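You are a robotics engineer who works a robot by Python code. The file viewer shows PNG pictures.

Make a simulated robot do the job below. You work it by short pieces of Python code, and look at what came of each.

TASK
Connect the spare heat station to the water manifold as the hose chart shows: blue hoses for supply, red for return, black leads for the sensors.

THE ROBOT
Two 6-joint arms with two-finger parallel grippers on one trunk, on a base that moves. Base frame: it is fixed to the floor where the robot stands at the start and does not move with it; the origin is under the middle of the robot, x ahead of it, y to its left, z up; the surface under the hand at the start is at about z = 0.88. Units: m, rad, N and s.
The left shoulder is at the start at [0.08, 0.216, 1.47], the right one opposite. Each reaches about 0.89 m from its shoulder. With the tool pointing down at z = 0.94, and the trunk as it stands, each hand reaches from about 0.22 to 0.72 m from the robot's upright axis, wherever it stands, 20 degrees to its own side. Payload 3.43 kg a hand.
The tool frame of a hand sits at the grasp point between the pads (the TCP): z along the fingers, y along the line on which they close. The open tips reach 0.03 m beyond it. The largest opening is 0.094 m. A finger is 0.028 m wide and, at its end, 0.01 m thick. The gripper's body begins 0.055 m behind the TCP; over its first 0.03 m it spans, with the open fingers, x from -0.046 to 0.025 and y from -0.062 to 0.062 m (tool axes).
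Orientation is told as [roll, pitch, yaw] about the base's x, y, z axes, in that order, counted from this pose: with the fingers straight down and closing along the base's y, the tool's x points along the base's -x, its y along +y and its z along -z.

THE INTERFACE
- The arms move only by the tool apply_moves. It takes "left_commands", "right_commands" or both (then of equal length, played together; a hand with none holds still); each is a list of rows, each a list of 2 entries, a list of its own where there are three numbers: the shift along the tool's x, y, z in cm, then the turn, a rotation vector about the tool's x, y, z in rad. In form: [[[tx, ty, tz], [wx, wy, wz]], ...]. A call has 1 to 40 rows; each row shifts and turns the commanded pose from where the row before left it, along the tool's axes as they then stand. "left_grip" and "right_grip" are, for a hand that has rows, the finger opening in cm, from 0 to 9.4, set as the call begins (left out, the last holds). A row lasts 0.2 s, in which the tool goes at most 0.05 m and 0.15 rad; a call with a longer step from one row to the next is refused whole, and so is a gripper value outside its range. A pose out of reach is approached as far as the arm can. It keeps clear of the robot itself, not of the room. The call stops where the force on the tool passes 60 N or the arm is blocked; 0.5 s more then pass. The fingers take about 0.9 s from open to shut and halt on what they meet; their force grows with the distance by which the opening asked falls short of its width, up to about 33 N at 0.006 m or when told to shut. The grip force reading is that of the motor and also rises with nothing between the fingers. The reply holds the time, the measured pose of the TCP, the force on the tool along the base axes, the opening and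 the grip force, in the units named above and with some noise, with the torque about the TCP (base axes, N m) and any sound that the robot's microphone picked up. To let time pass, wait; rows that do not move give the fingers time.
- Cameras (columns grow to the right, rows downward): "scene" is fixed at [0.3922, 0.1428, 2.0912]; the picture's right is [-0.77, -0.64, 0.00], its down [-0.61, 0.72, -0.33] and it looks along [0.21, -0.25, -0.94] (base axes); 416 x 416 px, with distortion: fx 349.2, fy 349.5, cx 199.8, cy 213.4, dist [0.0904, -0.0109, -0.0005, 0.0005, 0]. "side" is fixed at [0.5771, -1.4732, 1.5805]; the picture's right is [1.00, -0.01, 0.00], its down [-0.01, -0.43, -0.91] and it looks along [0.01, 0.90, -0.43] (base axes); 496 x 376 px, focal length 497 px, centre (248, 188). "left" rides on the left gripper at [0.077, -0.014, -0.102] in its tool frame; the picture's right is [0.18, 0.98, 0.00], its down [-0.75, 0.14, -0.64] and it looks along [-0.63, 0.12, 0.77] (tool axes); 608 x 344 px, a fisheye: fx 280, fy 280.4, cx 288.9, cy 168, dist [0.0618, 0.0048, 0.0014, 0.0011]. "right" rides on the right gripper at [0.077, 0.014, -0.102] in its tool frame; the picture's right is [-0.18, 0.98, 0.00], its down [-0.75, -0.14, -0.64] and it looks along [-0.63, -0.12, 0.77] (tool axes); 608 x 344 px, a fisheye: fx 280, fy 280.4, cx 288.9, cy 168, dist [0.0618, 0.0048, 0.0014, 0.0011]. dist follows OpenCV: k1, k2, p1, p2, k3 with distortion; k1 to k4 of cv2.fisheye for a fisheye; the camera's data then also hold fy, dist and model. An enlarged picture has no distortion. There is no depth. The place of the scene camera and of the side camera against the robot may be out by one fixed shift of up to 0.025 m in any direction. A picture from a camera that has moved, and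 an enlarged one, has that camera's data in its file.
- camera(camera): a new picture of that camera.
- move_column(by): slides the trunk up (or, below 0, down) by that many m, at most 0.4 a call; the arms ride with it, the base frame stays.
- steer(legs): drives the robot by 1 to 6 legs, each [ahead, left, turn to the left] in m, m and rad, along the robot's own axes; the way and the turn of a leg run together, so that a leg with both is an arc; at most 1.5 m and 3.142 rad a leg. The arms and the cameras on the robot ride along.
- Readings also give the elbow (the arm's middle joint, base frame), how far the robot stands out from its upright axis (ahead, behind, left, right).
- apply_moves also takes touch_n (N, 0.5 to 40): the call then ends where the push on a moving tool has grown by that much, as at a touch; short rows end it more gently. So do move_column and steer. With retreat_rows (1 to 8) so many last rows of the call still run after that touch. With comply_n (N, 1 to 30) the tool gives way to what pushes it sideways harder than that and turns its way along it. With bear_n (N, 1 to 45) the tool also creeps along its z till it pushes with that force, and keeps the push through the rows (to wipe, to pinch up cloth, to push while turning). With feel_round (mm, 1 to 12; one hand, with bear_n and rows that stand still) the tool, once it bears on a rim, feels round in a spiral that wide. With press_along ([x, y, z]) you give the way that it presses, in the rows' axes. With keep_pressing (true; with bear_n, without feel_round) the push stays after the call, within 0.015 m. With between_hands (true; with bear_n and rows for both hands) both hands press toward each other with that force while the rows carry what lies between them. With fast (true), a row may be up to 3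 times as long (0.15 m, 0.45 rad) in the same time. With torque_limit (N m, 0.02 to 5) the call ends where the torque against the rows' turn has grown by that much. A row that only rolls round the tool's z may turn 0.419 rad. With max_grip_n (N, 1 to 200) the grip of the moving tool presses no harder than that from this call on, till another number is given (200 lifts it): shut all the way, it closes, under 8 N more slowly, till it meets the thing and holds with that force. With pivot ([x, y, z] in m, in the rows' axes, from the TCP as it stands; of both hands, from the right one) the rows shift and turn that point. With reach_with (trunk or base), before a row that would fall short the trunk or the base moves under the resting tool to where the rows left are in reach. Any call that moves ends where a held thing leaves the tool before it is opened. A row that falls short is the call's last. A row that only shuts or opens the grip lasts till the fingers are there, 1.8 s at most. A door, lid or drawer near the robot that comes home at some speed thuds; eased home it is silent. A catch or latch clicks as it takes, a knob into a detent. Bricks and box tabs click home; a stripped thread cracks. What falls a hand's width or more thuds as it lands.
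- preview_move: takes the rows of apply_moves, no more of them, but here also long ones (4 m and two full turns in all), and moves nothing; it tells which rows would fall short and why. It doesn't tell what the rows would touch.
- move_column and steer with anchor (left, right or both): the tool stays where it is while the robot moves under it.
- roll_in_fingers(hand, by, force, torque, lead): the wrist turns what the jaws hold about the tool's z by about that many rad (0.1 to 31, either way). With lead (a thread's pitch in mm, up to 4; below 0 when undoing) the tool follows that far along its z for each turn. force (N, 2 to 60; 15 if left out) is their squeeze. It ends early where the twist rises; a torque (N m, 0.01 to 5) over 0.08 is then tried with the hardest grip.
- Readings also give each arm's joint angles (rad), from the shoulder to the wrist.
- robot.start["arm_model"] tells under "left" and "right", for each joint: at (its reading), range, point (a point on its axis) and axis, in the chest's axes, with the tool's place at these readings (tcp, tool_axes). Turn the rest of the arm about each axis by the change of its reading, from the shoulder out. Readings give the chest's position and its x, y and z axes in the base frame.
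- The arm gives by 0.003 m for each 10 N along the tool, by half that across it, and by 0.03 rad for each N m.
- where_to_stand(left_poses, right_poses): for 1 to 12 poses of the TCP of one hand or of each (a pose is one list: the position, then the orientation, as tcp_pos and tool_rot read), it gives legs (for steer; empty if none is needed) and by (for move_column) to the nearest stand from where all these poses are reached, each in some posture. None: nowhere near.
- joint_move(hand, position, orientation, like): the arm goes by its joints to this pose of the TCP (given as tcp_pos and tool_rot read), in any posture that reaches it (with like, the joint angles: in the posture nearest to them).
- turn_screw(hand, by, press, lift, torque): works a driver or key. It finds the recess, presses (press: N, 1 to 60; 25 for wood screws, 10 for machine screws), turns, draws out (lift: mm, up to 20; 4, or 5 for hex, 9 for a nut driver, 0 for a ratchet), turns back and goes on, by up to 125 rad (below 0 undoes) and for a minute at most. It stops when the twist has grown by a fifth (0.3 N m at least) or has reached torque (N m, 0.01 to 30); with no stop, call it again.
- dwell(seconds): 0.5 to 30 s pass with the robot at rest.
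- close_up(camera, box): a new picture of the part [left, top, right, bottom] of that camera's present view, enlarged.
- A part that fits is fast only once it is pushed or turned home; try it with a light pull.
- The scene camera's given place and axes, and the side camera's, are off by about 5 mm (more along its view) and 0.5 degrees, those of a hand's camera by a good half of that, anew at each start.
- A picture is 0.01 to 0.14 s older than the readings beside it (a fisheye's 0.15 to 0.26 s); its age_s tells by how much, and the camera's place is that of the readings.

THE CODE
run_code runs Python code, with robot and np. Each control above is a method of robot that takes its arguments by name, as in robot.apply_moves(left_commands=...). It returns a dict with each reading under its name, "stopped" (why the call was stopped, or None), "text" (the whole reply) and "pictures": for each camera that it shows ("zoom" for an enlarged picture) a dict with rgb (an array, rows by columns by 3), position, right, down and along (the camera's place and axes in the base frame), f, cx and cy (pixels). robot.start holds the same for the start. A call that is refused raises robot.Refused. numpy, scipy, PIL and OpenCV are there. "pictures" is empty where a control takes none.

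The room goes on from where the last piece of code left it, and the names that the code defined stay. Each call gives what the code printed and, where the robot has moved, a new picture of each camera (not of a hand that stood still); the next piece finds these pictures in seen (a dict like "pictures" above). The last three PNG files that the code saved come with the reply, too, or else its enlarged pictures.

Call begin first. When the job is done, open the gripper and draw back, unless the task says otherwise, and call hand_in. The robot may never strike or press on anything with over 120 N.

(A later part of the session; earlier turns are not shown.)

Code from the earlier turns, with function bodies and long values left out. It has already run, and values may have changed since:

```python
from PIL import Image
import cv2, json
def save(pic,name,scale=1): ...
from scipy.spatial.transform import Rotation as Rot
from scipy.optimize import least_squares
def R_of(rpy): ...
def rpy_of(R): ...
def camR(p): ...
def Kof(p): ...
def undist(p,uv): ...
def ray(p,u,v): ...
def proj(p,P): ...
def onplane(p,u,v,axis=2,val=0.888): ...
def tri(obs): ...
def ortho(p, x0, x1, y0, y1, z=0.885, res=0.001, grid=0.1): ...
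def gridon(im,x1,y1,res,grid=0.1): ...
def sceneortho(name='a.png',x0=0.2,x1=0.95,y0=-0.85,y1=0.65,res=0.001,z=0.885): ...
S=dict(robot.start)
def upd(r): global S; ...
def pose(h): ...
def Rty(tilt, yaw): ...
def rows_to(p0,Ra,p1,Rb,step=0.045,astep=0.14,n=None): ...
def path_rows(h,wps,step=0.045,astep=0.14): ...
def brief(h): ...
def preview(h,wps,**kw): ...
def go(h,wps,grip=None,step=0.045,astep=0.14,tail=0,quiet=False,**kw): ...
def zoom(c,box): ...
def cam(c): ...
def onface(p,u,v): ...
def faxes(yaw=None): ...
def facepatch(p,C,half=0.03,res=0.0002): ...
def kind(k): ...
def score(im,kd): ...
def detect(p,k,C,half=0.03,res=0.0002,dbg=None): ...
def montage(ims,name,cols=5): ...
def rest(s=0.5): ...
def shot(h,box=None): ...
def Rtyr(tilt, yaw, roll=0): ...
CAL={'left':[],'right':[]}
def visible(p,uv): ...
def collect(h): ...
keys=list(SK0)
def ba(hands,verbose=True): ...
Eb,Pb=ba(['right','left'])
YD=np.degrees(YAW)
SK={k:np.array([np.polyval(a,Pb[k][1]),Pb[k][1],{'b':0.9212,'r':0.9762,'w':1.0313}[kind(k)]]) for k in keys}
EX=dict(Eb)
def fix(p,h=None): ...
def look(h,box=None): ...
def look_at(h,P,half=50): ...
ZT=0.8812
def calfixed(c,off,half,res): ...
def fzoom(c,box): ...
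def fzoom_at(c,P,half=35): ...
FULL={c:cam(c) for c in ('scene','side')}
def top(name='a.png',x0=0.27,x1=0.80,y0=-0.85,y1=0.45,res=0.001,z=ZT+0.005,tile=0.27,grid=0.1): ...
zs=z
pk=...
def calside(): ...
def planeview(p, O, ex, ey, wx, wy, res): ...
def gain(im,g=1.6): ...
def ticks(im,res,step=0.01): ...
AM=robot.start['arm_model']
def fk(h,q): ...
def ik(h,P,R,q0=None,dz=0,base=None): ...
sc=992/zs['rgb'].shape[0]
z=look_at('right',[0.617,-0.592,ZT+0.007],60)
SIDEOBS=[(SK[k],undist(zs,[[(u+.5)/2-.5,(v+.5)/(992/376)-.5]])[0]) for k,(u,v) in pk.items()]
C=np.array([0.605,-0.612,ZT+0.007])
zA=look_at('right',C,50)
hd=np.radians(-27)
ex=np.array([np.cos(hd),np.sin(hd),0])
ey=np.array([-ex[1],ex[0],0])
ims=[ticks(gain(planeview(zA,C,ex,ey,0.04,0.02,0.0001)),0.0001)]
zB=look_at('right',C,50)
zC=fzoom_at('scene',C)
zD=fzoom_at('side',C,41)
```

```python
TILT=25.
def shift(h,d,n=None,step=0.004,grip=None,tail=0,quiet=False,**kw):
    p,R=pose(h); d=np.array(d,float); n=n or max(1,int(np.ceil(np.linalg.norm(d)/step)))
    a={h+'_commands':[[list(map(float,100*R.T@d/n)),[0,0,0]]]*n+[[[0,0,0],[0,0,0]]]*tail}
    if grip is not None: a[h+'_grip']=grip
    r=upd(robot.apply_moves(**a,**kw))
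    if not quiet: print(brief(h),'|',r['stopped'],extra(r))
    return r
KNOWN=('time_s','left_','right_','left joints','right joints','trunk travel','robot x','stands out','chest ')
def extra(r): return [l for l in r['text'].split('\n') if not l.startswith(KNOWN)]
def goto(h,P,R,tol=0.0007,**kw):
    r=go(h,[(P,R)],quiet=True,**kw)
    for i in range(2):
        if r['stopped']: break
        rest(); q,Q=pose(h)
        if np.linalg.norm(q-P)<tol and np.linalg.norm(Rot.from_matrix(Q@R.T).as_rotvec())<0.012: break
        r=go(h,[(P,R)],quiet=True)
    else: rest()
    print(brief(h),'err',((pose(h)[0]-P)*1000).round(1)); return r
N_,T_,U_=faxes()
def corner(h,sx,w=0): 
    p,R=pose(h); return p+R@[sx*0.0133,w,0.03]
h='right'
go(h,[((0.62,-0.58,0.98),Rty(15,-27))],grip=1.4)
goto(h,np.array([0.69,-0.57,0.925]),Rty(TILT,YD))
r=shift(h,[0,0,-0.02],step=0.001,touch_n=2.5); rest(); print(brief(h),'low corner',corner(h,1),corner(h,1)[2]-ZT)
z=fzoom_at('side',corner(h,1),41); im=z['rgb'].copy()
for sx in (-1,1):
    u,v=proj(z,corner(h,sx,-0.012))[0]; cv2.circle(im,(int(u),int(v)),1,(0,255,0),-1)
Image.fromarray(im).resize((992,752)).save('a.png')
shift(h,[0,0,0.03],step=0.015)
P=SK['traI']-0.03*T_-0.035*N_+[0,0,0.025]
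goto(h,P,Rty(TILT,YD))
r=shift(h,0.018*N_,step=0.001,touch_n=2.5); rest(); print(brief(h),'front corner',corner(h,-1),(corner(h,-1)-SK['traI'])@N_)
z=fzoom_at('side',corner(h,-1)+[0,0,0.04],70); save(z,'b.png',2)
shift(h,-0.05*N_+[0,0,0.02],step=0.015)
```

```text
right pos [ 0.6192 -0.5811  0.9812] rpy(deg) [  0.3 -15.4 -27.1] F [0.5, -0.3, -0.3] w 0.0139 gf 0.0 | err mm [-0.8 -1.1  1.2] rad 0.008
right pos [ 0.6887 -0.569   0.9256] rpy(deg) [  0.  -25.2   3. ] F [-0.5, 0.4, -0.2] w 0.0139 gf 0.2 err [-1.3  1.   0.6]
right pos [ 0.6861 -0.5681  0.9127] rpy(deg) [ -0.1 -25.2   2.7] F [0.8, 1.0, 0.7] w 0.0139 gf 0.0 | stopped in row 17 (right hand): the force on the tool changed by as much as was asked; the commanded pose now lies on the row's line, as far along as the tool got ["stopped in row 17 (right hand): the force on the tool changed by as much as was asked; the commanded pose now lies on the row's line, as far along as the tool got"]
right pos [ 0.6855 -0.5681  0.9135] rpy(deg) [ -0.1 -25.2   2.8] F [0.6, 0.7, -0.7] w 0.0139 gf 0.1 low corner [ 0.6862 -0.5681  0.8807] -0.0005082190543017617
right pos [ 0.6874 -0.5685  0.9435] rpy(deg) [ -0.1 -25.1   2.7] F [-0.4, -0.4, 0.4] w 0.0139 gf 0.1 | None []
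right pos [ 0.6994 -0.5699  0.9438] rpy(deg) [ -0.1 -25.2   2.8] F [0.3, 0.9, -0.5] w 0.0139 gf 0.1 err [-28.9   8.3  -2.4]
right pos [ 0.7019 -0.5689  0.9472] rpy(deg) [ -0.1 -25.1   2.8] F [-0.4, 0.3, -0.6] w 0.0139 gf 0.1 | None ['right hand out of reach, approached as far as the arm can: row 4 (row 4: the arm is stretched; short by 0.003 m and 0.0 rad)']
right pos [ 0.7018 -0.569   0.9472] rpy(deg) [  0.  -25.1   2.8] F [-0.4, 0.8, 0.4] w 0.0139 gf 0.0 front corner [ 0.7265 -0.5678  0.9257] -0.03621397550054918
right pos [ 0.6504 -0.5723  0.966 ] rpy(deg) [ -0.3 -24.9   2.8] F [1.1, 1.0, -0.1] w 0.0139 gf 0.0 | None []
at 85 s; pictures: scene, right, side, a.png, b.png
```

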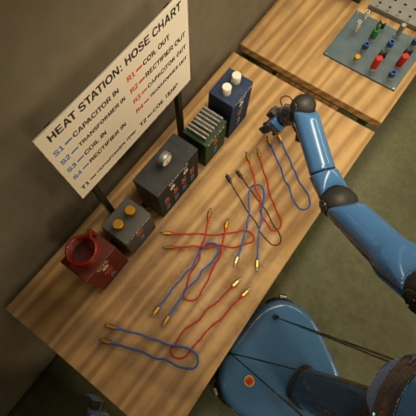

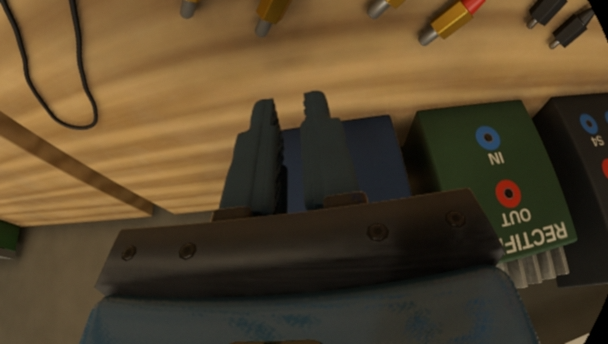

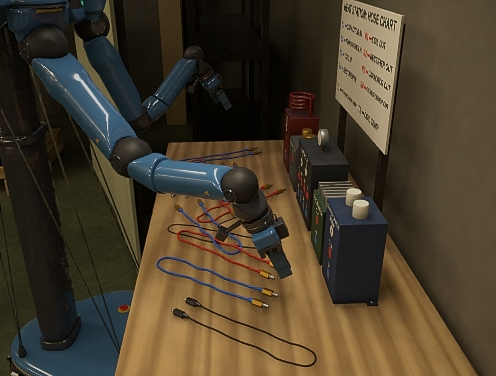

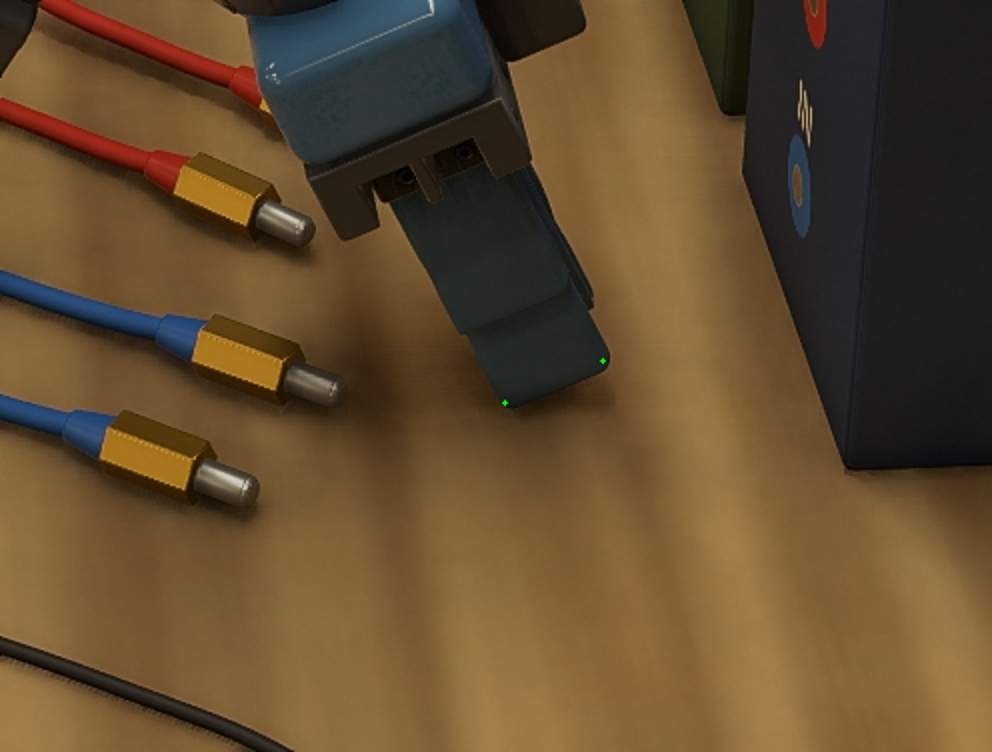

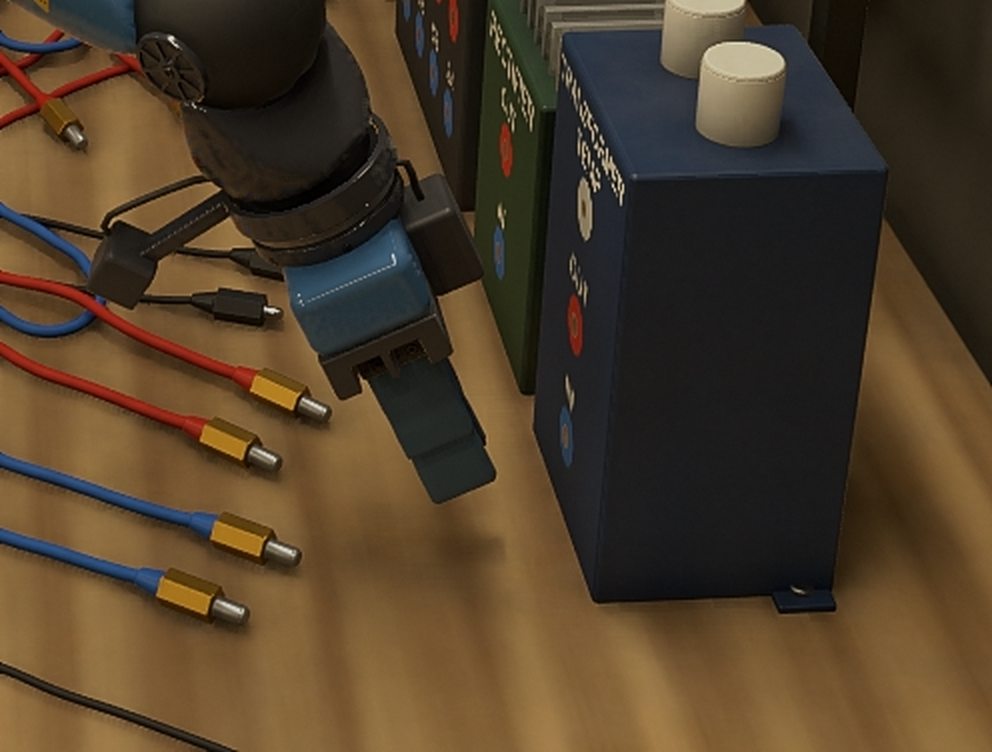

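```python
print(S['chest position'],S['right_joint angles'])
def ikz(h,P,R,zc,q0=None):
    q,e,m,j=ik(h,P,R,q0=AM[h]['at'] if q0 is None else q0,dz=zc-S['chest position'][2]); el=fk(h,q)[2][3]+[0,0,zc]
    return q,e,m,j,el
for k,h in (('traI','right'),('traO','right'),('traT','right'),('recI','right'),('S2','right'),('S2','left'),('S1','left'),('capI','left'),('capI','right'),('coiI','left')):
    for zc in (1.37,1.30,1.25,1.2):
        q,e,m,j,el=ikz(h,SK[k]-0.025*N_+[0,0,0.027],Rty(TILT,YD),zc); print(k,h,zc,q.round(2),'%.3f %.2f %d'%(e,m,j),el.round(2))
```

```text
[0.0011, -0.0013, 1.3666] [0.639, 0.792, 0.0, 0.939, 0.271, -1.391, -0.689]
traI right 1.37 [ 0.53  1.12  0.    0.22  0.28 -0.94 -0.7 ] 0.014 0.18 3 [ 0.37 -0.39  1.25]
traI right 1.3 [ 0.53  1.14  0.    0.39  0.26 -1.18 -0.64] 0.000 0.36 3 [ 0.38 -0.39  1.18]
traI right 1.25 [ 0.53  1.11  0.    0.61  0.24 -1.36 -0.59] 0.000 0.58 3 [ 0.37 -0.39  1.12]
traI right 1.2 [ 0.53  1.14  0.    0.7   0.24 -1.48 -0.56] 0.000 0.53 5 [ 0.38 -0.39  1.08]
traO right 1.37 [ 0.53  1.2   0.    0.22  0.27 -1.06 -0.67] 0.001 0.18 3 [ 0.38 -0.39  1.27]
traO right 1.3 [ 0.53  1.11  0.    0.62  0.24 -1.37 -0.59] 0.000 0.59 3 [ 0.37 -0.39  1.17]
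traO right 1.25 [ 0.53  1.15  0.    0.71  0.24 -1.49 -0.56] 0.000 0.52 5 [ 0.38 -0.39  1.14]
traO right 1.2 [ 0.53  1.21  0.    0.74  0.24 -1.58 -0.54] 0.000 0.43 5 [ 0.38 -0.39  1.11]
traT right 1.37 [ 0.53  1.11  0.    0.59  0.24 -1.33 -0.6 ] 0.000 0.55 3 [ 0.37 -0.39  1.24]
traT right 1.3 [ 0.53  1.15  0.    0.72  0.24 -1.5  -0.56] 0.000 0.51 5 [ 0.38 -0.39  1.19]
traT right 1.25 [ 0.53  1.21  0.    0.74  0.24 -1.59 -0.54] 0.000 0.42 5 [ 0.38 -0.39  1.16]
traT right 1.2 [ 0.53  1.3   0.    0.73  0.24 -1.65 -0.52] 0.000 0.36 5 [ 0.39 -0.4   1.14]
recI right 1.37 [ 0.32  0.74  0.    0.97  0.16 -1.3  -0.38] 0.000 0.71 5 [ 0.34 -0.3   1.13]
recI right 1.3 [ 0.32  0.77  0.    1.13  0.16 -1.49 -0.35] 0.000 0.51 5 [ 0.34 -0.3   1.07]
recI right 1.25 [ 0.32  0.82  0.    1.2   0.15 -1.61 -0.33] 0.000 0.40 5 [ 0.35 -0.31  1.03]
recI right 1.2 [ 0.32  0.88  0.    1.25  0.16 -1.72 -0.32] 0.000 0.29 5 [ 0.37 -0.31  1.  ]
S2 right 1.37 [-0.09  0.6   0.    1.22 -0.01 -1.38  0.03] 0.000 0.62 5 [ 0.31 -0.2   1.09]
S2 right 1.3 [-0.09  0.65  0.    1.36 -0.01 -1.57  0.03] 0.000 0.44 5 [ 0.33 -0.19  1.03]
S2 right 1.25 [-0.09  0.7   0.    1.43 -0.01 -1.69  0.03] 0.000 0.31 5 [ 0.34 -0.19  1.  ]
S2 right 1.2 [-0.09  0.77  0.    1.47 -0.01 -1.8   0.03] 0.000 0.20 5 [ 0.36 -0.19  0.97]
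S2 left 1.37 [-0.61  1.12  0.    0.22 -0.31 -0.94  0.78] 0.021 0.18 3 [0.36 0.02 1.25]
S2 left 1.3 [-0.61  1.22  0.    0.22 -0.29 -1.09  0.75] 0.005 0.18 3 [0.37 0.01 1.21]
S2 left 1.25 [-0.61  1.2   0.    0.43 -0.27 -1.29  0.7 ] 0.000 0.39 3 [0.37 0.01 1.15]
S2 left 1.2 [-0.61  1.21  0.    0.57 -0.27 -1.43  0.65] 0.000 0.54 3 [0.37 0.01 1.11]
S1 left 1.37 [-0.55  1.12  0.    0.22 -0.29 -0.99  0.73] 0.001 0.18 3 [0.37 0.04 1.24]
S1 left 1.3 [-0.55  0.99  0.    0.7  -0.25 -1.34  0.62] 0.000 0.67 3 [0.35 0.05 1.13]
S1 left 1.25 [-0.55  1.01  0.    0.82 -0.24 -1.47  0.59] 0.000 0.54 5 [0.36 0.04 1.09]
S1 left 1.2 [-0.55  1.05  0.    0.89 -0.24 -1.58  0.56] 0.000 0.43 5 [0.36 0.04 1.05]
capI left 1.37 [-0.35  0.67  0.    1.09 -0.17 -1.36  0.41] 0.000 0.65 5 [0.32 0.13 1.11]
capI left 1.3 [-0.35  0.71  0.    1.24 -0.17 -1.55  0.37] 0.000 0.46 5 [0.33 0.12 1.05]
capI left 1.25 [-0.35  0.76  0.    1.31 -0.17 -1.66  0.35] 0.000 0.34 5 [0.34 0.12 1.01]
capI left 1.2 [-0.35  0.83  0.    1.35 -0.17 -1.77  0.34] 0.000 0.24 5 [0.35 0.12 0.98]
capI right 1.37 [-0.41  0.73  0.    0.99 -0.15 -1.31  0.37] 0.000 0.70 5 [ 0.33 -0.11  1.12]
capI right 1.3 [-0.41  0.76  0.    1.15 -0.15 -1.5   0.34] 0.000 0.51 5 [ 0.33 -0.11  1.06]
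capI right 1.25 [-0.41  0.81  0.    1.23 -0.15 -1.62  0.32] 0.000 0.39 5 [ 0.34 -0.1   1.03]
capI right 1.2 [-0.41  0.87  0.    1.27 -0.15 -1.73  0.3 ] 0.000 0.28 5 [ 0.36 -0.1   0.99]
coiI left 1.37 [-0.09  0.54  0.    1.32 -0.06 -1.43  0.14] 0.000 0.58 5 [0.3  0.2  1.08]
coiI left 1.3 [-0.09  0.6   0.    1.45 -0.06 -1.62  0.13] 0.000 0.39 5 [0.31 0.19 1.02]
coiI left 1.25 [-0.09  0.66  0.    1.51 -0.06 -1.74  0.12] 0.000 0.27 5 [0.33 0.19 0.99]
coiI left 1.2 [-0.09  0.73  0.    1.56 -0.06 -1.85  0.11] 0.000 0.16 5 [0.35 0.19 0.95]
at 85 s; pictures: none, as the robot has not moved
```

```python
MODELS={'hose':dict(Lb=0.024,Rb=0.0077,Ln=0.014,rn=0.004,rr=0.0016,Lt=0.012,r1=0.0058,r2=0.004)}
def plugR(yaw,pitch,roll): return Rot.from_euler('ZYX',[yaw,-pitch,roll]).as_matrix()   # pitch>0: nose up
def inside_plug(Q,m,eps=0.0003):
    x=Q[...,0]; r=np.hypot(Q[...,1],Q[...,2]); ang=np.radians([30,90,150])
    hx=np.max(np.abs(Q[...,1,None]*np.cos(ang)+Q[...,2,None]*np.sin(ang)),-1)
    b=(x<-eps)&(x>-m['Lb']+eps)&(hx<m['Rb']*0.866-eps)
    n=(x>=-eps)&(x<m['Ln']-m['rr'])&(r<m['rn']-eps)
    s=(-m['Lb']-x)/m['Lt']; t=(s>=-0.03)&(s<1-0.03)&(r<m['r1']+(m['r2']-m['r1'])*s-eps)
    return b|n|t
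def inside_hand(P,hand):
    tp,tR,w=hand; Q=(P-tp)@tR; ay=np.abs(Q[...,1])
    f=(np.abs(Q[...,0])<0.0148)&(Q[...,2]<0.0312)&(Q[...,2]>-0.06)&(ay>w/2-0.0002)&(ay<w/2+np.where(Q[...,2]>0.008,0.013,0.019))
    b=(Q[...,2]<-0.05)&(Q[...,2]>-0.2)&(Q[...,0]>-0.048)&(Q[...,0]<0.027)&(ay<0.062)
    return f|b
def edges(m,O,R,cpos,hand=None,ds=0.001):
    c=(cpos-O)@R; pts=[]; tan=[]; wt=[]
    V=np.array([[0,np.cos(a),np.sin(a)] for a in np.radians(np.arange(6)*60)])*m['Rb']
    Nf=np.array([[0,np.cos(a),np.sin(a)] for a in np.radians(np.arange(6)*60+30)])
    ff=[(c-V[i])@Nf[i]>0 for i in range(6)]; X=np.array([1.,0,0])
    def seg(A,B,w=1):
        n=max(2,int(np.linalg.norm(B-A)/ds)); t=(np.arange(n)+.5)/n; t=0.08+0.84*t
        pts.extend(A+t[:,None]*(B-A)); tan.extend([(B-A)/np.linalg.norm(B-A)]*n); wt.extend([w]*n)
    for i in range(6):
        if ff[i] or ff[i-1]: seg(V[i]-m['Lb']*X,V[i],0.7 if (ff[i] and ff[i-1]) else 1)
        if ff[i] or c[0]>0: seg(V[i],V[(i+1)%6],1.5)
        if ff[i] or c[0]<-m['Lb']: seg(V[i]-m['Lb']*X,V[(i+1)%6]-m['Lb']*X,1.)
    def rev(prof,w):
        for sg in (-1,1):
            L=[]
            for x,r,nx,nr in prof:
                vr=np.hypot(c[1],c[2]); k=(nr*r-nx*(c[0]-x))/(nr*vr+1e-12)
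                if abs(k)<=1:
                    ph=np.arctan2(c[2],c[1])+sg*np.arccos(k); L.append([x,r*np.cos(ph),r*np.sin(ph)])
            L=np.array(L)
            if len(L)>2:
                d=np.gradient(L,axis=0); pts.extend(L); tan.extend(d/np.linalg.norm(d,axis=1)[:,None]); wt.extend([w]*len(L))
    rev([(x,m['rn'],0,1) for x in np.arange(0.001,m['Ln']-m['rr'],ds*0.7)],1.5)
    amax=np.arctan2(np.hypot(c[1],c[2]),abs(c[0]-m['Ln']))
    rev([(m['Ln']-m['rr']+m['rr']*np.sin(a),m['rn']-m['rr']+m['rr']*np.cos(a),np.sin(a),np.cos(a)) for a in amax*np.sin(np.linspace(0.15,1.5,9))*0.995],1.5)
    sl=(m['r1']-m['r2'])/m['Lt']
    rev([(-m['Lb']-s*m['Lt'],m['r1']+(m['r2']-m['r1'])*s,-sl,1) for s in np.linspace(0.08,0.92,10)],1)
    if c[0]<-m['Lb']:
        for a in np.arange(0,6.28,0.2):
            pts.append([-m['Lb'],m['r1']*np.cos(a),m['r1']*np.sin(a)]); tan.append([0,-np.sin(a),np.cos(a)]); wt.append(1)
    pts=np.array(pts); tan=np.array(tan); wt=np.array(wt,float)
    d=c-pts; d/=np.linalg.norm(d,axis=1)[:,None]
    Q=pts[:,None]+d[:,None]*np.arange(0.0005,0.05,0.0008)[None,:,None]
    occ=inside_plug(Q,m).any(1)
    if hand is not None:
        Q=pts[:,None]+d[:,None]*np.r_[np.arange(0.0005,0.05,0.001),np.arange(0.05,0.13,0.004)][None,:,None]
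        occ|=inside_hand(Q@R.T+O,hand).any(1)
    return pts[~occ],tan[~occ],wt[~occ]
def pproj(p,P):
    X=(P-p['position'])@p['_R']; return np.stack([p['cx']+p['f']*X[...,0]/X[...,2],p['cy']+p['f']*X[...,1]/X[...,2]],-1)
def prep(p,O,sig):
    p['_R']=camR(p); s=p['f']/((O-p['position'])@p['_R'][:,2])/1000  # px per mm
    f=np.log(p['rgb'].astype(np.float32)+12); L=f.mean(2,keepdims=True); f=L+2.0*(f-L)
    g=cv2.GaussianBlur(f,(0,0),max(0.9,sig*s)); k=max(0.9,sig*s)
    return cv2.Sobel(g,cv2.CV_32F,1,0)*k/8,cv2.Sobel(g,cv2.CV_32F,0,1)*k/8
def escore(p,G,P,Tn,wt):
    uv=pproj(p,P); t=pproj(p,P+Tn*0.0003)-uv; t/=np.linalg.norm(t,axis=-1,keepdims=True)+1e-9
    sh=uv.shape[:-1]; u=uv[...,0].astype(np.float32).reshape(-1,sh[-1]); v=uv[...,1].astype(np.float32).reshape(-1,sh[-1])
    gx=cv2.remap(G[0],u,v,cv2.INTER_LINEAR).reshape(sh+(3,)); gy=cv2.remap(G[1],u,v,cv2.INTER_LINEAR).reshape(sh+(3,))
    gn=np.linalg.norm(-gx*t[...,1:]+gy*t[...,:1],axis=-1); gt=np.linalg.norm(gx*t[...,:1]+gy*t[...,1:],axis=-1)
    e=np.maximum(gn-0.7*gt,0); return (e/(e+0.08)*wt).sum(-1)
rng=np.random.default_rng(0)
def fitplug(views,m,O,ang,sig,prior=None,hand=None,stages=(0.8,0.5,0.3,0.15),N=1500,vw=None):
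    # O front-face centre, ang=(yaw,pitch,roll); sig: search sd for (along, left, up, yaw, pitch, roll); turns about the body middle
    R00=plugR(*ang); Rh=plugR(ang[0],0,0); C0=O+R00@[-m['Lb']/2,0,0]; sig=np.array(sig,float); mu=np.zeros(6); cov=np.diag(sig**2)
    def PO(x):
        x=np.atleast_2d(x); a=np.array(ang)+x[:,3:]; R=Rot.from_euler('ZYX',a*[1,-1,1]).as_matrix()
        return C0+x[:,:3]@Rh.T+R[:,:,0]*m['Lb']/2,R,a
    for si,sg in enumerate(stages):
        Gs=[prep(p,O,sg) for p in views]
        for it in range(4):
            o,R,_=PO(mu); E=[edges(m,o[0],R[0],p['position'],hand) for p in views]
            X=rng.multivariate_normal(mu,cov,N if (si==0 and it<2) else N//3); X[0]=mu; o,R,_=PO(X); sc=np.zeros(len(X)); tot=0
            for j,(p,G,(pt,tn,wt)) in enumerate(zip(views,Gs,E)):
                if len(pt)==0: continue
                w=1 if vw is None else vw[j]
                sc+=w*escore(p,G,o[:,None]+np.einsum('nij,kj->nki',R,pt),np.einsum('nij,kj->nki',R,tn),wt); tot+=w*wt.sum()
            raw=sc/tot; sc=raw-0.004*((X/(sig+1e-9))**2).sum(1)
            el=X[np.argsort(-sc)[:25]]; best=raw[np.argmax(sc)]
            mu=0.5*el[:5].mean(0)+0.5*el.mean(0); d=el-mu; cov=1.5*d.T@d/len(el)+np.diag((sig*0.03)**2)
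    o,R,a=PO(mu); return o[0],a[0],best
def overlay(p,m,O,ang,hand=None,size=400,half=0.032,up=None):
    R=plugR(*ang); p['_R']=camR(p); C=O+R@[-0.010,0,0]; d=C-p['position']; d/=np.linalg.norm(d)
    up=np.array([0,0,1.]) if up is None else up
    if abs(d[2])>0.85: up=np.array([1.,0,0])
    ex=np.cross(d,up); ex/=np.linalg.norm(ex); ey=np.cross(ex,d); res=2*half/size
    im=gain(planeview(p,C,ex,ey,half,half,res),1.7)
    pt,_,_=edges(m,O,R,p['position'],hand); P=O+pt@R.T; v=P-p['position']; Q=p['position']+v*(((C-p['position'])@d)/(v@d))[:,None]-C
    for q in Q: cv2.circle(im,(int(16*(q@ex+half)/res),int(16*(half-q@ey)/res)),14,(0,255,0),-1,cv2.LINE_AA,4)
    return im
import time; t0=time.time(); m=MODELS['hose']; ims=[]
for p in (zA,zB,zC,zD):
    O,ang,sc=fitplug([p],m,np.array([0.605,-0.612,ZT+0.0067])+0.012*ex,(np.radians(-27),0,0),[0.003,0.003,0,0.1,0,0]); print(O,np.degrees(ang),sc); ims.append(overlay(p,m,O,ang))
montage(ims,'a.png',4); print(time.time()-t0)
for key,vals in dict(Rb=[0.0073,0.0075,0.0077,0.008,0.0083],Lb=[0.023,0.024,0.025],Ln=[0.013,0.014,0.015],rn=[0.0037,0.004,0.0043],r1=[0.0055,0.0058,0.0061,0.0064],rr=[0.001,0.0016,0.0022]).items():
    out=[]
    for v in vals:
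        mm=dict(m); mm[key]=v; out.append(sum(fitplug([p],mm,O,ang,[0.001,0.001,0,0.03,0,0],stages=(0.3,0.15),N=600)[2] for p in (zA,zB)))
    print(key,vals,np.round(out,3))
```

```text
[ 0.6131 -0.6167  0.8879] [-32.0308   0.       0.    ] 0.6493452691440271
[ 0.6124 -0.6187  0.8879] [-31.6636   0.       0.    ] 0.6782389055318561
[ 0.6121 -0.615   0.8879] [-31.7466   0.       0.    ] 0.6859036683742465
[ 0.6109 -0.615   0.8879] [-31.652   0.      0.   ] 0.7174289003998787
6.76600456237793
Rb [0.0073, 0.0075, 0.0077, 0.008, 0.0083] [1.186 1.297 1.329 1.34  1.254]
Lb [0.023, 0.024, 0.025] [1.249 1.329 1.193]
Ln [0.013, 0.014, 0.015] [1.295 1.329 1.222]
rn [0.0037, 0.004, 0.0043] [1.308 1.329 1.207]
r1 [0.0055, 0.0058, 0.0061, 0.0064] [1.305 1.329 1.331 1.305]
rr [0.001, 0.0016, 0.0022] [1.27  1.329 1.354]
at 85 s; pictures: a.png
```

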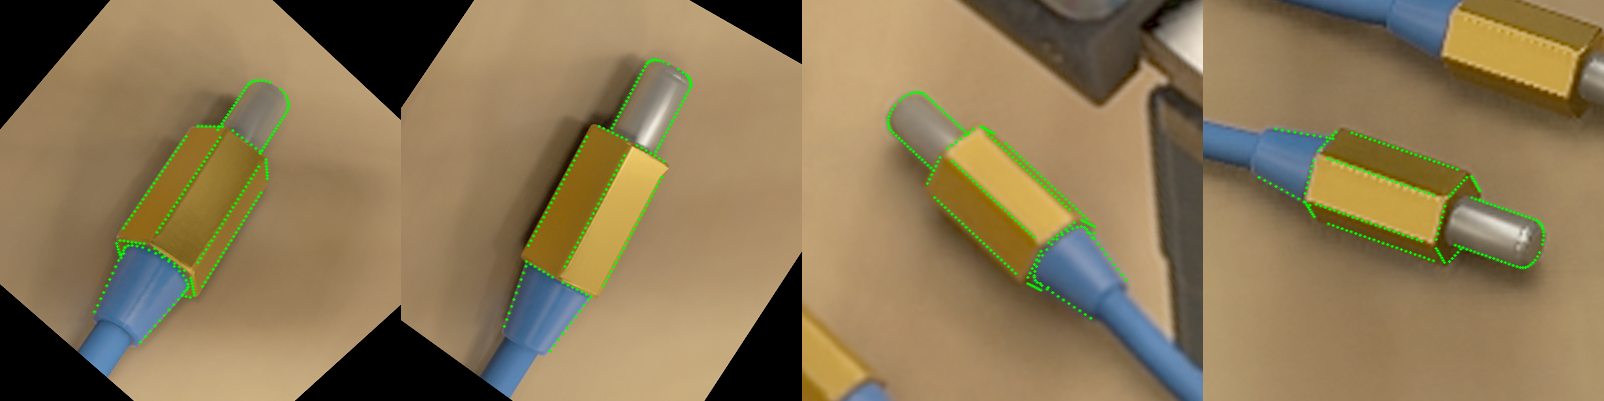

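```python
MODELS['hose'].update(Rb=0.0079,rr=0.002,r1=0.006)
fo={'right':[(-1,-0.0099,0.02725,1),(-1,0.0166,0.02725,-1),(1,-0.0099,0.0274,1),(1,0.017,0.0274,-1)],'left':[(-1,-0.0078,0.0355,1),(-1,0.0208,0.0355,-1),(1,-0.015,0.0211,1),(1,0.0106,0.0211,-1)]}
NOM={}; FOBS={}
for h in fo:
    cs=[(c['p']['tR'].T@(c['p']['position']-c['p']['tp']),c['p']['tR'].T@camR(c['p'])) for c in CAL[h]]
    o=np.mean([c[0] for c in cs],0); Rn=Rot.from_matrix([c[1] for c in cs]).mean().as_matrix(); NOM[h]=(o,Rn); print(h,o,np.std([c[0] for c in cs],0))
    oc=o+Rn@Eb[h][:3]; Rc=Rn@Rot.from_rotvec(Eb[h][3:]).as_matrix()
    FOBS[h]=[(sg,sx,(lambda d:d/np.linalg.norm(d))((np.array([-fw,sg*0.047,z])-oc)@Rc)) for sg,fw,z,sx in fo[h]]
views=[]
for h in ('right','left'):
    for c in CAL[h]:
        D=np.array([[*v[0],1] for v in c['obs'].values()]); D/=np.linalg.norm(D,axis=1)[:,None]
        views.append((h,c['p']['position'],camR(c['p']),c['p']['tp']-c['p']['tR'][:,2]*0.2,np.array([keys.index(k) for k in c['obs']]),D))
def f(x,det=False):
    E={'right':x[:6],'left':x[6:12]}; fa,fz,fy=x[12:15]; P=x[15:75].reshape(-1,3); V=x[75:].reshape(-1,6); res=[]
    for (h,o,Rc,wc,ii,D),v in zip(views,V):
        dv=Rot.from_rotvec(v[3:]).as_matrix(); o=o+Rc@E[h][:3]; Rc=dv@Rc@Rot.from_rotvec(E[h][3:]).as_matrix(); o=wc+dv@(o-wc)+v[:3]
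        res.append((np.cross(D,(P[ii]-o)@Rc)/0.00008).ravel())
    n=len(res)
    for h in E:
        o,Rn=NOM[h]; oc=o+Rn@E[h][:3]; Rc=Rn@Rot.from_rotvec(E[h][3:]).as_matrix()
        for sg,sx,d in FOBS[h]: res.append(np.cross(d,(np.array([sx*fa,sg*fy,fz])-oc)@Rc)/0.0002)
        res.append(E[h][:3]/0.003); res.append(E[h][3:]/0.005)
    res.append(np.array([(fz-0.03)/0.0007,(fy-0.0475)/0.001]))
    res.append((V/np.array([.0005]*3+[.002]*3)).ravel())
    return res if det else np.concatenate(res)
x0=np.r_[Eb['right'],Eb['left'],0.0135,0.03,0.047,np.array([Pb[k] for k in keys]).ravel(),np.zeros(6*len(views))]
s=least_squares(f,x0,loss='soft_l1',f_scale=2,x_scale=0.001,max_nfev=40); x=s.x
print(x[:6],x[6:12],x[12:15]); rr=f(x,True); print([round(float(np.std(r)),1) for r in rr]); print(x[75:].reshape(-1,6).std(0))
P2={k:x[15:75].reshape(-1,3)[i] for i,k in enumerate(keys)}
for k in keys: print(k,P2[k],((P2[k]-SK[k])*1000).round(1))
XBA=x
```

```text
right [ 0.0771  0.0133 -0.1013] [0.0008 0.0006 0.0009]
left [ 0.0771 -0.0156 -0.1016] [0.0009 0.0007 0.0007]
[-0.0006  0.0002  0.0041 -0.0028 -0.0026 -0.0006] [ 0.003  -0.0025  0.0014  0.0028 -0.0065  0.0035] [0.0134 0.0288 0.047 ]
[0.3, 0.1, 0.1, 0.2, 0.2, 0.2, 0.2, 0.3, 0.3, 0.2, 0.2, 0.1, 0.3, 0.3, 0.2, 0.2, 0.1, 0.2, 0.2, 0.3, 0.2, 0.1, 0.2, 0.3, 0.4, 0.7, 0.7, 0.2, 0.3, 0.2, 0.6, 0.6, 0.8, 0.9, 0.6, 1.0]
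[0.0007 0.0008 0.0005 0.001  0.0009 0.0008]
S1 [ 0.7374 -0.1192  0.9193] [-1.5 -1.3 -1.9]
S2 [ 0.7398 -0.165   0.9193] [-1.5 -1.  -1.9]
S3 [ 0.7423 -0.2109  0.9192] [-1.6 -0.8 -2. ]
S4 [ 0.7447 -0.2567  0.9192] [-1.6 -0.5 -2. ]
R1 [ 0.7375 -0.1192  0.9742] [-1.5 -1.2 -2. ]
R2 [ 0.7399 -0.1651  0.9741] [-1.5 -1.  -2.1]
R3 [ 0.7423 -0.2109  0.9741] [-1.5 -0.9 -2.1]
T1 [ 0.7393 -0.1533  1.029 ] [-1.5 -0.9 -2.3]
capI [0.7301 0.0213 0.9196] [-1.4 -1.8 -1.6]
capO [0.7301 0.0212 0.9745] [-1.3 -2.  -1.7]
coiI [0.7222 0.1707 0.9197] [-1.3 -2.3 -1.5]
coiO [0.7223 0.1706 0.9746] [-1.2 -2.3 -1.6]
R4 [ 0.7447 -0.2568  0.974 ] [-1.6 -0.5 -2.2]
T2 [ 0.743  -0.223   1.0289] [-1.5 -0.9 -2.4]
recI [ 0.752  -0.397   0.9191] [-1.7  0.1 -2.1]
recO [ 0.7521 -0.3971  0.974 ] [-1.7 -0.3 -2.2]
traI [ 0.7598 -0.5462  0.9188] [-1.9  0.2 -2.4]
traO [ 0.7598 -0.5463  0.9737] [-1.8  0.3 -2.5]
traT [ 0.7599 -0.5464  1.0285] [-1.8 -0.3 -2.8]
coiT [0.7223 0.1706 1.0294] [-1.2 -2.5 -1.9]
at 85 s; pictures: none, as the robot has not moved
```

```python
V=XBA[75:].reshape(-1,6); i=0; A=[];B=[]
for h in ('right','left'):
    for c in CAL[h]:
        p=c['p']; o,Rn=NOM[h]; d=p['tp']+p['tR']@o-p['position']; dr=Rot.from_matrix(p['tR']@Rn@camR(p).T).as_rotvec()
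        wc=p['tp']-p['tR'][:,2]*0.2; vv=V[i,:3]+np.cross(V[i,3:],p['position']-wc)
        print(h,(d*1000).round(1),(vv*1000).round(1),(dr*1000).round(1),(V[i,3:]*1000).round(1)); A.append(np.r_[d,dr]); B.append(np.r_[vv,V[i,3:]]); i+=1
A=np.array(A);B=np.array(B); print(A.std(0)*1000,B.std(0)*1000,(A-B).std(0)*1000,(A*B).sum(0)/(A*A).sum(0))
```

```text
right [ 0.2 -0.8  0.7] [ 0.3 -1.8  0.2] [-0.8  1.   0.3] [ 0.4  0.2 -0.6]
right [-1.2 -0.   1.1] [ 0.  -0.7  0.5] [ 0.7 -0.6  0.7] [ 0.3 -1.1 -0.7]
right [ 1.   0.2 -0.4] [ 0.4 -0.3  0.7] [ 1.  -2.2 -0.1] [-0.3 -2.3 -1.2]
right [0.4 0.1 0.8] [1.4 0.9 0.2] [-0.5  3.5  0.1] [-0.1 -0.8 -1.7]
right [-0.4  0.6 -0.7] [ 0.3 -0.6 -0.3] [-0.4  0.5 -2.7] [-0.3  0.8 -0.9]
right [ 1.   0.9 -0.2] [ 0.7  0.2 -1. ] [-0.2  0.5 -0.4] [-1.4 -0.  -1.3]
right [1.3 0.4 0.5] [ 0.5  0.1 -0.1] [0.3 1.7 1.4] [-0.5 -0.8 -0.3]
right [ 0.5 -0.6 -0.7] [ 0.7 -0.2 -0.5] [-0.5 -2.6 -1.8] [-0.5 -0.3 -1. ]
right [-1.  -0.1  0.1] [-1.1  0.6  0.5] [ 0.9 -0.6  0.8] [-0.2  0.6  0.6]
right [-1.4  1.4  1.2] [-0.7 -0.3  0.5] [ 0.4 -0.6  2.2] [-1.4 -0.8 -0.3]
right [ 0.3 -1.  -1.4] [ 0.2 -0.8  0.2] [-1.4 -1.5 -0.2] [-1.2 -1.4 -0.1]
left [ 1.1 -0.7 -0. ] [ 0.6 -0.1  0.1] [-0.3 -0.1 -1.4] [ 1.3  0.3 -0.4]
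left [-0.5 -0.6 -0.7] [ 0.5  0.3 -1.1] [ 1.1  2.1 -1.4] [1.8 0.9 0.2]
left [-1.6 -0.3 -0.2] [-1.1 -0.2 -0.3] [-1.8 -0.6 -1. ] [-1.   1.6 -0.4]
left [ 0.5  0.3 -0.3] [0.4 0.1 0. ] [ 2.7  0.3 -1.8] [ 1.4  1.  -0.2]
left [-0.1 -0.5  0. ] [-0.6 -0.7  0.7] [ 0.9 -0.7 -1.1] [ 2.  -1.1 -0.1]
left [-0.1  0.4 -0.6] [-1.2  0.4  0.3] [-1.5 -2.6 -1.4] [-0.1  0.2 -0.4]
left [-0.7 -0.6 -0.1] [-0.4  0.9 -0.6] [-1.6 -0.2  3.2] [0.3 0.5 2.2]
left [-0.4  1.5 -0.7] [-1.6  2.1 -0.1] [1.4 0.2 3.4] [1.1 0.2 1.3]
left [-1.3 -0.8  1.4] [ 0.2 -0.4  0.4] [-0.8  0.8  1. ] [0.6 0.4 0.3]
left [ 0.2  0.7 -0.2] [-0.5  0.3 -0.7] [ 0.1 -0.4 -0. ] [1.2 1.3 0.5]
left [2.  0.1 0.7] [ 0.4  1.2 -0.3] [-0.1  1.1  0.1] [ 0.9  0.2 -0.2]
[0.94   0.6952 0.711  1.0878 1.4403 1.5482] [0.7351 0.8056 0.5251 0.9883 0.9413 0.8464] [0.8051 0.793  0.7168 1.0697 1.5436 1.2573] [0.4393 0.5226 0.2638 0.4264 0.1396 0.3205]
at 85 s; pictures: none, as the robot has not moved
```

```python
EX['right']=XBA[:6]; EX['left']=XBA[6:12]
P=np.array([P2[k] for k in keys]); a=np.polyfit(P[:,1],P[:,0],1); YAW=np.arctan(-a[0]); YD=np.degrees(YAW); N_,T_,U_=faxes(); print(YD)
SKold=SK; SK={k:np.array([np.polyval(a,P2[k][1]),P2[k][1],{'b':0.9195,'r':0.9744,'w':1.0293}[kind(k)]]) for k in keys}; ZT=0.8797
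dsh=np.mean([SK[k]-SKold[k] for k in keys],0)
for c in ('scene','side'): EX[c]=EX[c]+np.r_[camR(FULL[c]).T@dsh,0,0,0]
def look(h,box=None):
    p=shot(h,box); o,Rn=NOM[h]; tR2=camR(p)@Rn.T
    tR=Rot.from_matrix([p['tR'],tR2]).mean().as_matrix(); c=0.5*(p['position']+p['tp']+p['tR']@o)
    p['tR']=tR; p['tp']=c-tR@o; p['position']=c; p['right'],p['down'],p['along']=(tR@Rn).T
    return fix(p)
def handof(p): return (p['tp'],p['tR'],p['w'])
def chest(): return S['chest position'][2]
def column(zc):
    r=upd(robot.move_column(by=float(zc-chest()))); print('chest',chest(),r['stopped'],extra(r)); print(brief('left')); print(brief('right'))
def parkpose(h):
    sg=1 if h=='left' else -1
    return np.array([0.40,sg*0.56,chest()-0.19]),Rty(55,sg*40)
def check(h,wps,zc=None,verbose=True):
    zc=chest() if zc is None else zc; q=np.array(S[h+'_joint angles']); p,R=pose(h); p=p+[0,0,zc-chest()]; worst=(9,None); emax=0; elz=9
    for P,Q in wps:
        P=p if P is None else np.array(P,float); Q=R if Q is None else Q; rv=Rot.from_matrix(R.T@Q).as_rotvec()
        n=max(1,int(np.ceil(max(np.linalg.norm(P-p)/0.06,np.linalg.norm(rv)/0.25))))
        for i in range(1,n+1):
            q,e,mg,j,el=ikz(h,p+(P-p)*i/n,R@Rot.from_rotvec(rv*i/n).as_matrix(),zc,q0=q); emax=max(emax,e)
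            if j==3 and q[3]<0.4: mg=q[3]-0.3
            if mg<worst[0]: worst=(round(mg,2),j)
            if el[0]>0.2: elz=min(elz,el[2])
        p,R=P,Q
    if verbose: print('check',h,'err %.3f margin %s elbow z %.2f end q'%(emax,worst,elz),q.round(2))
    return emax<0.001 and worst[0]>0.03 and elz>0.96
print(check('left',[parkpose('left')]))
go('left',[parkpose('left')])
go('right',[((0.62,-0.58,1.08),Rty(TILT,-20))],grip=3.2)
column(1.26)
def findplug(xy,yawdeg,kd='hose',c='scene',sig=(0.004,0.004,0,0.15,0,0)):
    m=MODELS[kd]; yaw=np.radians(yawdeg); C=np.array([xy[0],xy[1],ZT+m['Rb']*0.866]); p=fzoom_at(c,C,35 if c=='scene' else 41)
    O,ang,sc=fitplug([p],m,C+plugR(yaw,0,0)[:,0]*m['Lb']/2,(yaw,0,0),sig,stages=(1.2,0.7,0.4,0.25),N=2500)
    print('plug',O,np.degrees(ang).round(1),'score %.2f'%sc); return O,ang,overlay(p,m,O,ang)
BACK=0.026; ZG=0.9135
def grasppose(O,yaw,tilt=TILT):
    t=np.radians(tilt); back=BACK+(0.0295*np.sin(t)+0.0134*np.cos(t))-0.0246; z=ZG+(0.0295*np.cos(t)+0.0134*np.sin(t))-0.0324
    P=O-back*np.array([np.cos(yaw),np.sin(yaw),0]); P[2]=z; return P,Rty(tilt,np.degrees(yaw))
def handfit(h,O,ang,kd='hose',sig=(0.002,0.002,0,0.04,0,0)):
    m=MODELS[kd]; p=look_at(h,O+plugR(*ang)@[-0.01,0,0],51)
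    O2,a2,sc=fitplug([p],m,O,ang,sig,hand=handof(p)); print('hand fit',O2,np.degrees(a2).round(1),'score %.2f'%sc,'moved',((O2-O)*1000).round(1))
    return O2,a2,overlay(p,m,O2,a2,handof(p)),p
h='right'; O,ang=np.array([0.6106,-0.616,ZT+0.0068]),np.radians([-31.7,0,0])
P,R=grasppose(O,ang[0]); print(check(h,[(P+[0,0,0.025],R),(P,R)]))
goto(h,P+[0,0,0.025],R)
O,ang,im,p=handfit(h,O,ang); montage([im],'a.png')
```

```text
3.00022624904801
check left err 0.000 margin (np.float64(0.15), 3) elbow z 9.00 end q [ 0.9   0.26  0.    2.42  0.16 -1.73 -0.09]
True
left pos [0.3991 0.5585 1.1763] rpy(deg) [  0.2 -54.7  40. ] F [0.7, -0.6, -0.4] w 0.0939 gf 0.1 | err mm [-0.9 -1.5 -0.3] rad 0.007
right pos [ 0.621  -0.5798  1.08  ] rpy(deg) [  0.  -25.2 -20.1] F [0.4, 0.3, -0.7] w 0.0321 gf 0.0 | err mm [1.  0.2 0. ] rad 0.003
chest 1.2616 None []
left pos [0.4008 0.5575 1.0699] rpy(deg) [  0.3 -54.7  39.8] F [0.9, -1.0, 0.2] w 0.0939 gf 0.0
right pos [ 0.6218 -0.5813  0.9738] rpy(deg) [  0.  -25.  -20.1] F [-0.2, -1.1, 1.1] w 0.0321 gf 0.0
check right err 0.000 margin (np.float64(0.37), 5) elbow z 1.00 end q [ 0.66  0.66  0.    1.35  0.05 -1.58 -0.1 ]
True
right pos [ 0.5892 -0.6     0.9378] rpy(deg) [ -0.1 -25.  -31.7] F [-0.6, 0.1, 0.4] w 0.0321 gf 0.1 err [ 0.7  2.3 -0.7]
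hand fit [ 0.6108 -0.6134  0.8865] [-31.9   0.    0. ] score 0.68 moved [0.2 2.6 0. ]
at 92 s; pictures: scene, right, left, side, a.png
```

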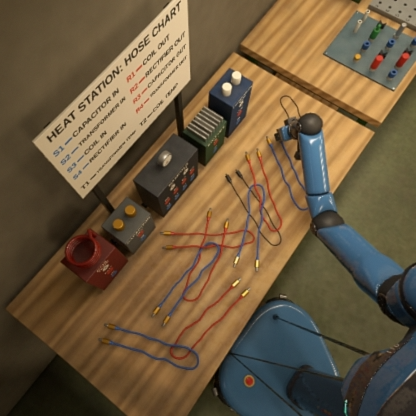

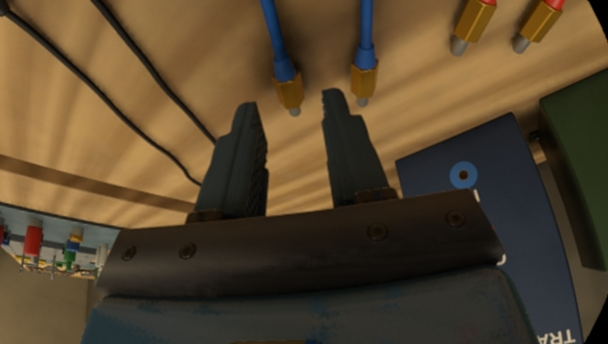

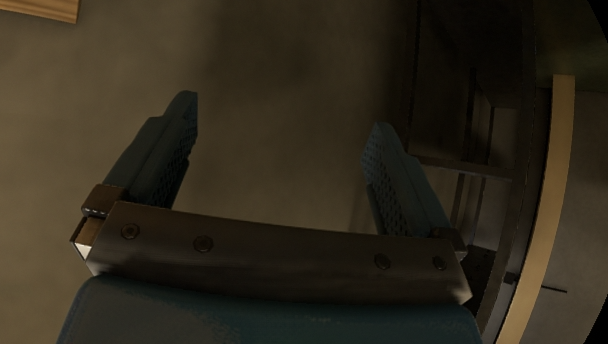

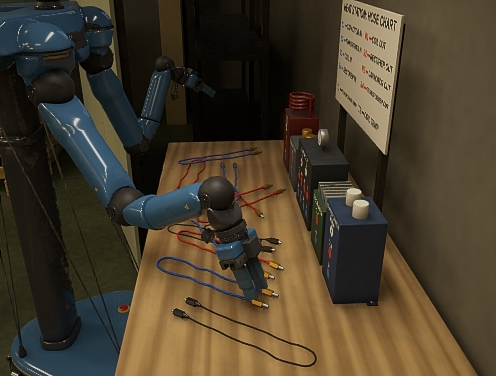

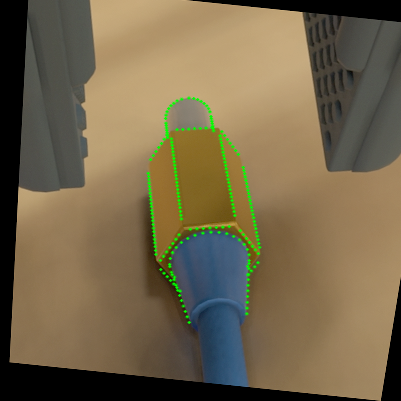

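```python
def relplug():
    p=look_at(h,O+plugR(*ang)@[-0.01,0,0],51)
    O2,a2,sc=fitplug([p],MODELS['hose'],O,ang,(0.002,0.002,0,0.02,0,0),hand=handof(p),N=900); return O2-p['tp'],p['tp']
r0,t0=relplug(); p0=pose(h)[0]; tot=np.zeros(3)
for d in [(0,-1,0)]*4+[(0,1,0)]*4+[(1,0,0)]*3+[(-1,0,0)]*3+[(0,0,0)]*2:
    d=np.array(d)*0.001; tot+=d; shift(h,d,n=1,quiet=True); rest(); r1,t1=relplug()
    print((tot*1000).round(1),'seen',((r0-r1)*1000).round(1),'read',((pose(h)[0]-p0)*1000).round(1),'avg',((t1-t0)*1000).round(1),S['right_joint angles'])
```

```text
[ 0. -1.  0.] seen [-0.5 -0.9  1.4] read [ 0.6 -1.7  0. ] avg [ 0.3 -1.9  1.4] [0.665, 0.682, 0.0, 1.395, 0.049, -1.642, -0.098]
[ 0. -2.  0.] seen [ 0.  -2.5 -0.2] read [-1.1 -3.6 -0.8] avg [-1.2 -3.  -0.2] [0.667, 0.681, 0.0, 1.395, 0.049, -1.641, -0.098]
[ 0. -3.  0.] seen [ 0.2 -3.8 -0.1] read [ 0.3 -4.2 -0.7] avg [-0.4 -4.3 -0.1] [0.668, 0.684, 0.0, 1.388, 0.051, -1.637, -0.099]
[ 0. -4.  0.] seen [ 0.8 -5.4  0.3] read [ 0.5 -6.2 -0.1] avg [ 0.4 -5.3  0.3] [0.668, 0.688, 0.0, 1.384, 0.051, -1.637, -0.101]
[ 0. -3.  0.] seen [-0.3 -3.4  0.7] read [ 0.8 -5.3  0.7] avg [ 0.5 -5.4  0.7] [0.668, 0.686, 0.0, 1.388, 0.051, -1.639, -0.099]
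[ 0. -2.  0.] seen [ 0.9 -2.7 -0.7] read [ 1.1 -2.2 -0.7] avg [ 0.8 -2.6 -0.7] [0.665, 0.682, 0.0, 1.391, 0.049, -1.639, -0.098]
[ 0. -1.  0.] seen [-0.2 -1.5  0.6] read [ 0.  -2.   0.9] avg [-0.1 -1.7  0.6] [0.665, 0.681, 0.0, 1.395, 0.049, -1.642, -0.098]
[0. 0. 0.] seen [-0.4  0.6  0.7] read [ 1.4 -0.8  0.3] avg [ 0.3 -0.8  0.7] [0.661, 0.679, 0.0, 1.398, 0.047, -1.642, -0.094]
[1. 0. 0.] seen [ 0.9 -0.5  0.1] read [ 1.3 -1.9  0.1] avg [ 1.3 -1.4  0.1] [0.661, 0.681, 0.0, 1.393, 0.047, -1.641, -0.094]
[2. 0. 0.] seen [ 2.8 -0.9  0.5] read [ 3.1 -1.4  0.4] avg [ 3.2 -0.9  0.5] [0.661, 0.686, 0.0, 1.388, 0.047, -1.639, -0.094]
[3. 0. 0.] seen [ 3.  -0.9  0. ] read [ 3.3 -1.4 -0.1] avg [ 3.4 -0.9  0. ] [0.66, 0.686, 0.0, 1.386, 0.047, -1.637, -0.094]
[2. 0. 0.] seen [ 1.9 -0.8  0.2] read [ 1.5 -0.9 -0.3] avg [ 1.8 -1.3  0.2] [0.661, 0.684, 0.0, 1.391, 0.047, -1.639, -0.094]
[1. 0. 0.] seen [ 0.6 -0.6 -0.1] read [ 1.1 -1.  -0.9] avg [ 0.6 -1.1 -0.1] [0.663, 0.681, 0.0, 1.396, 0.047, -1.641, -0.096]
[0. 0. 0.] seen [ 0.6 -0.6  0. ] read [ 1.2 -1.  -0.8] avg [ 0.7 -1.1  0. ] [0.663, 0.681, 0.0, 1.396, 0.047, -1.641, -0.096]
[0. 0. 0.] seen [ 0.6 -0.6 -0. ] read [ 1.2 -1.  -0.8] avg [ 0.7 -1.1 -0. ] [0.663, 0.681, 0.0, 1.396, 0.047, -1.641, -0.096]
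[0. 0. 0.] seen [ 0.6 -0.5  0. ] read [ 1.2 -1.  -0.8] avg [ 0.7 -1.1  0. ] [0.663, 0.681, 0.0, 1.396, 0.047, -1.641, -0.096]
at 108 s; pictures: scene, side, 357_zoom.png, 361_zoom.png, 365_zoom.png
```

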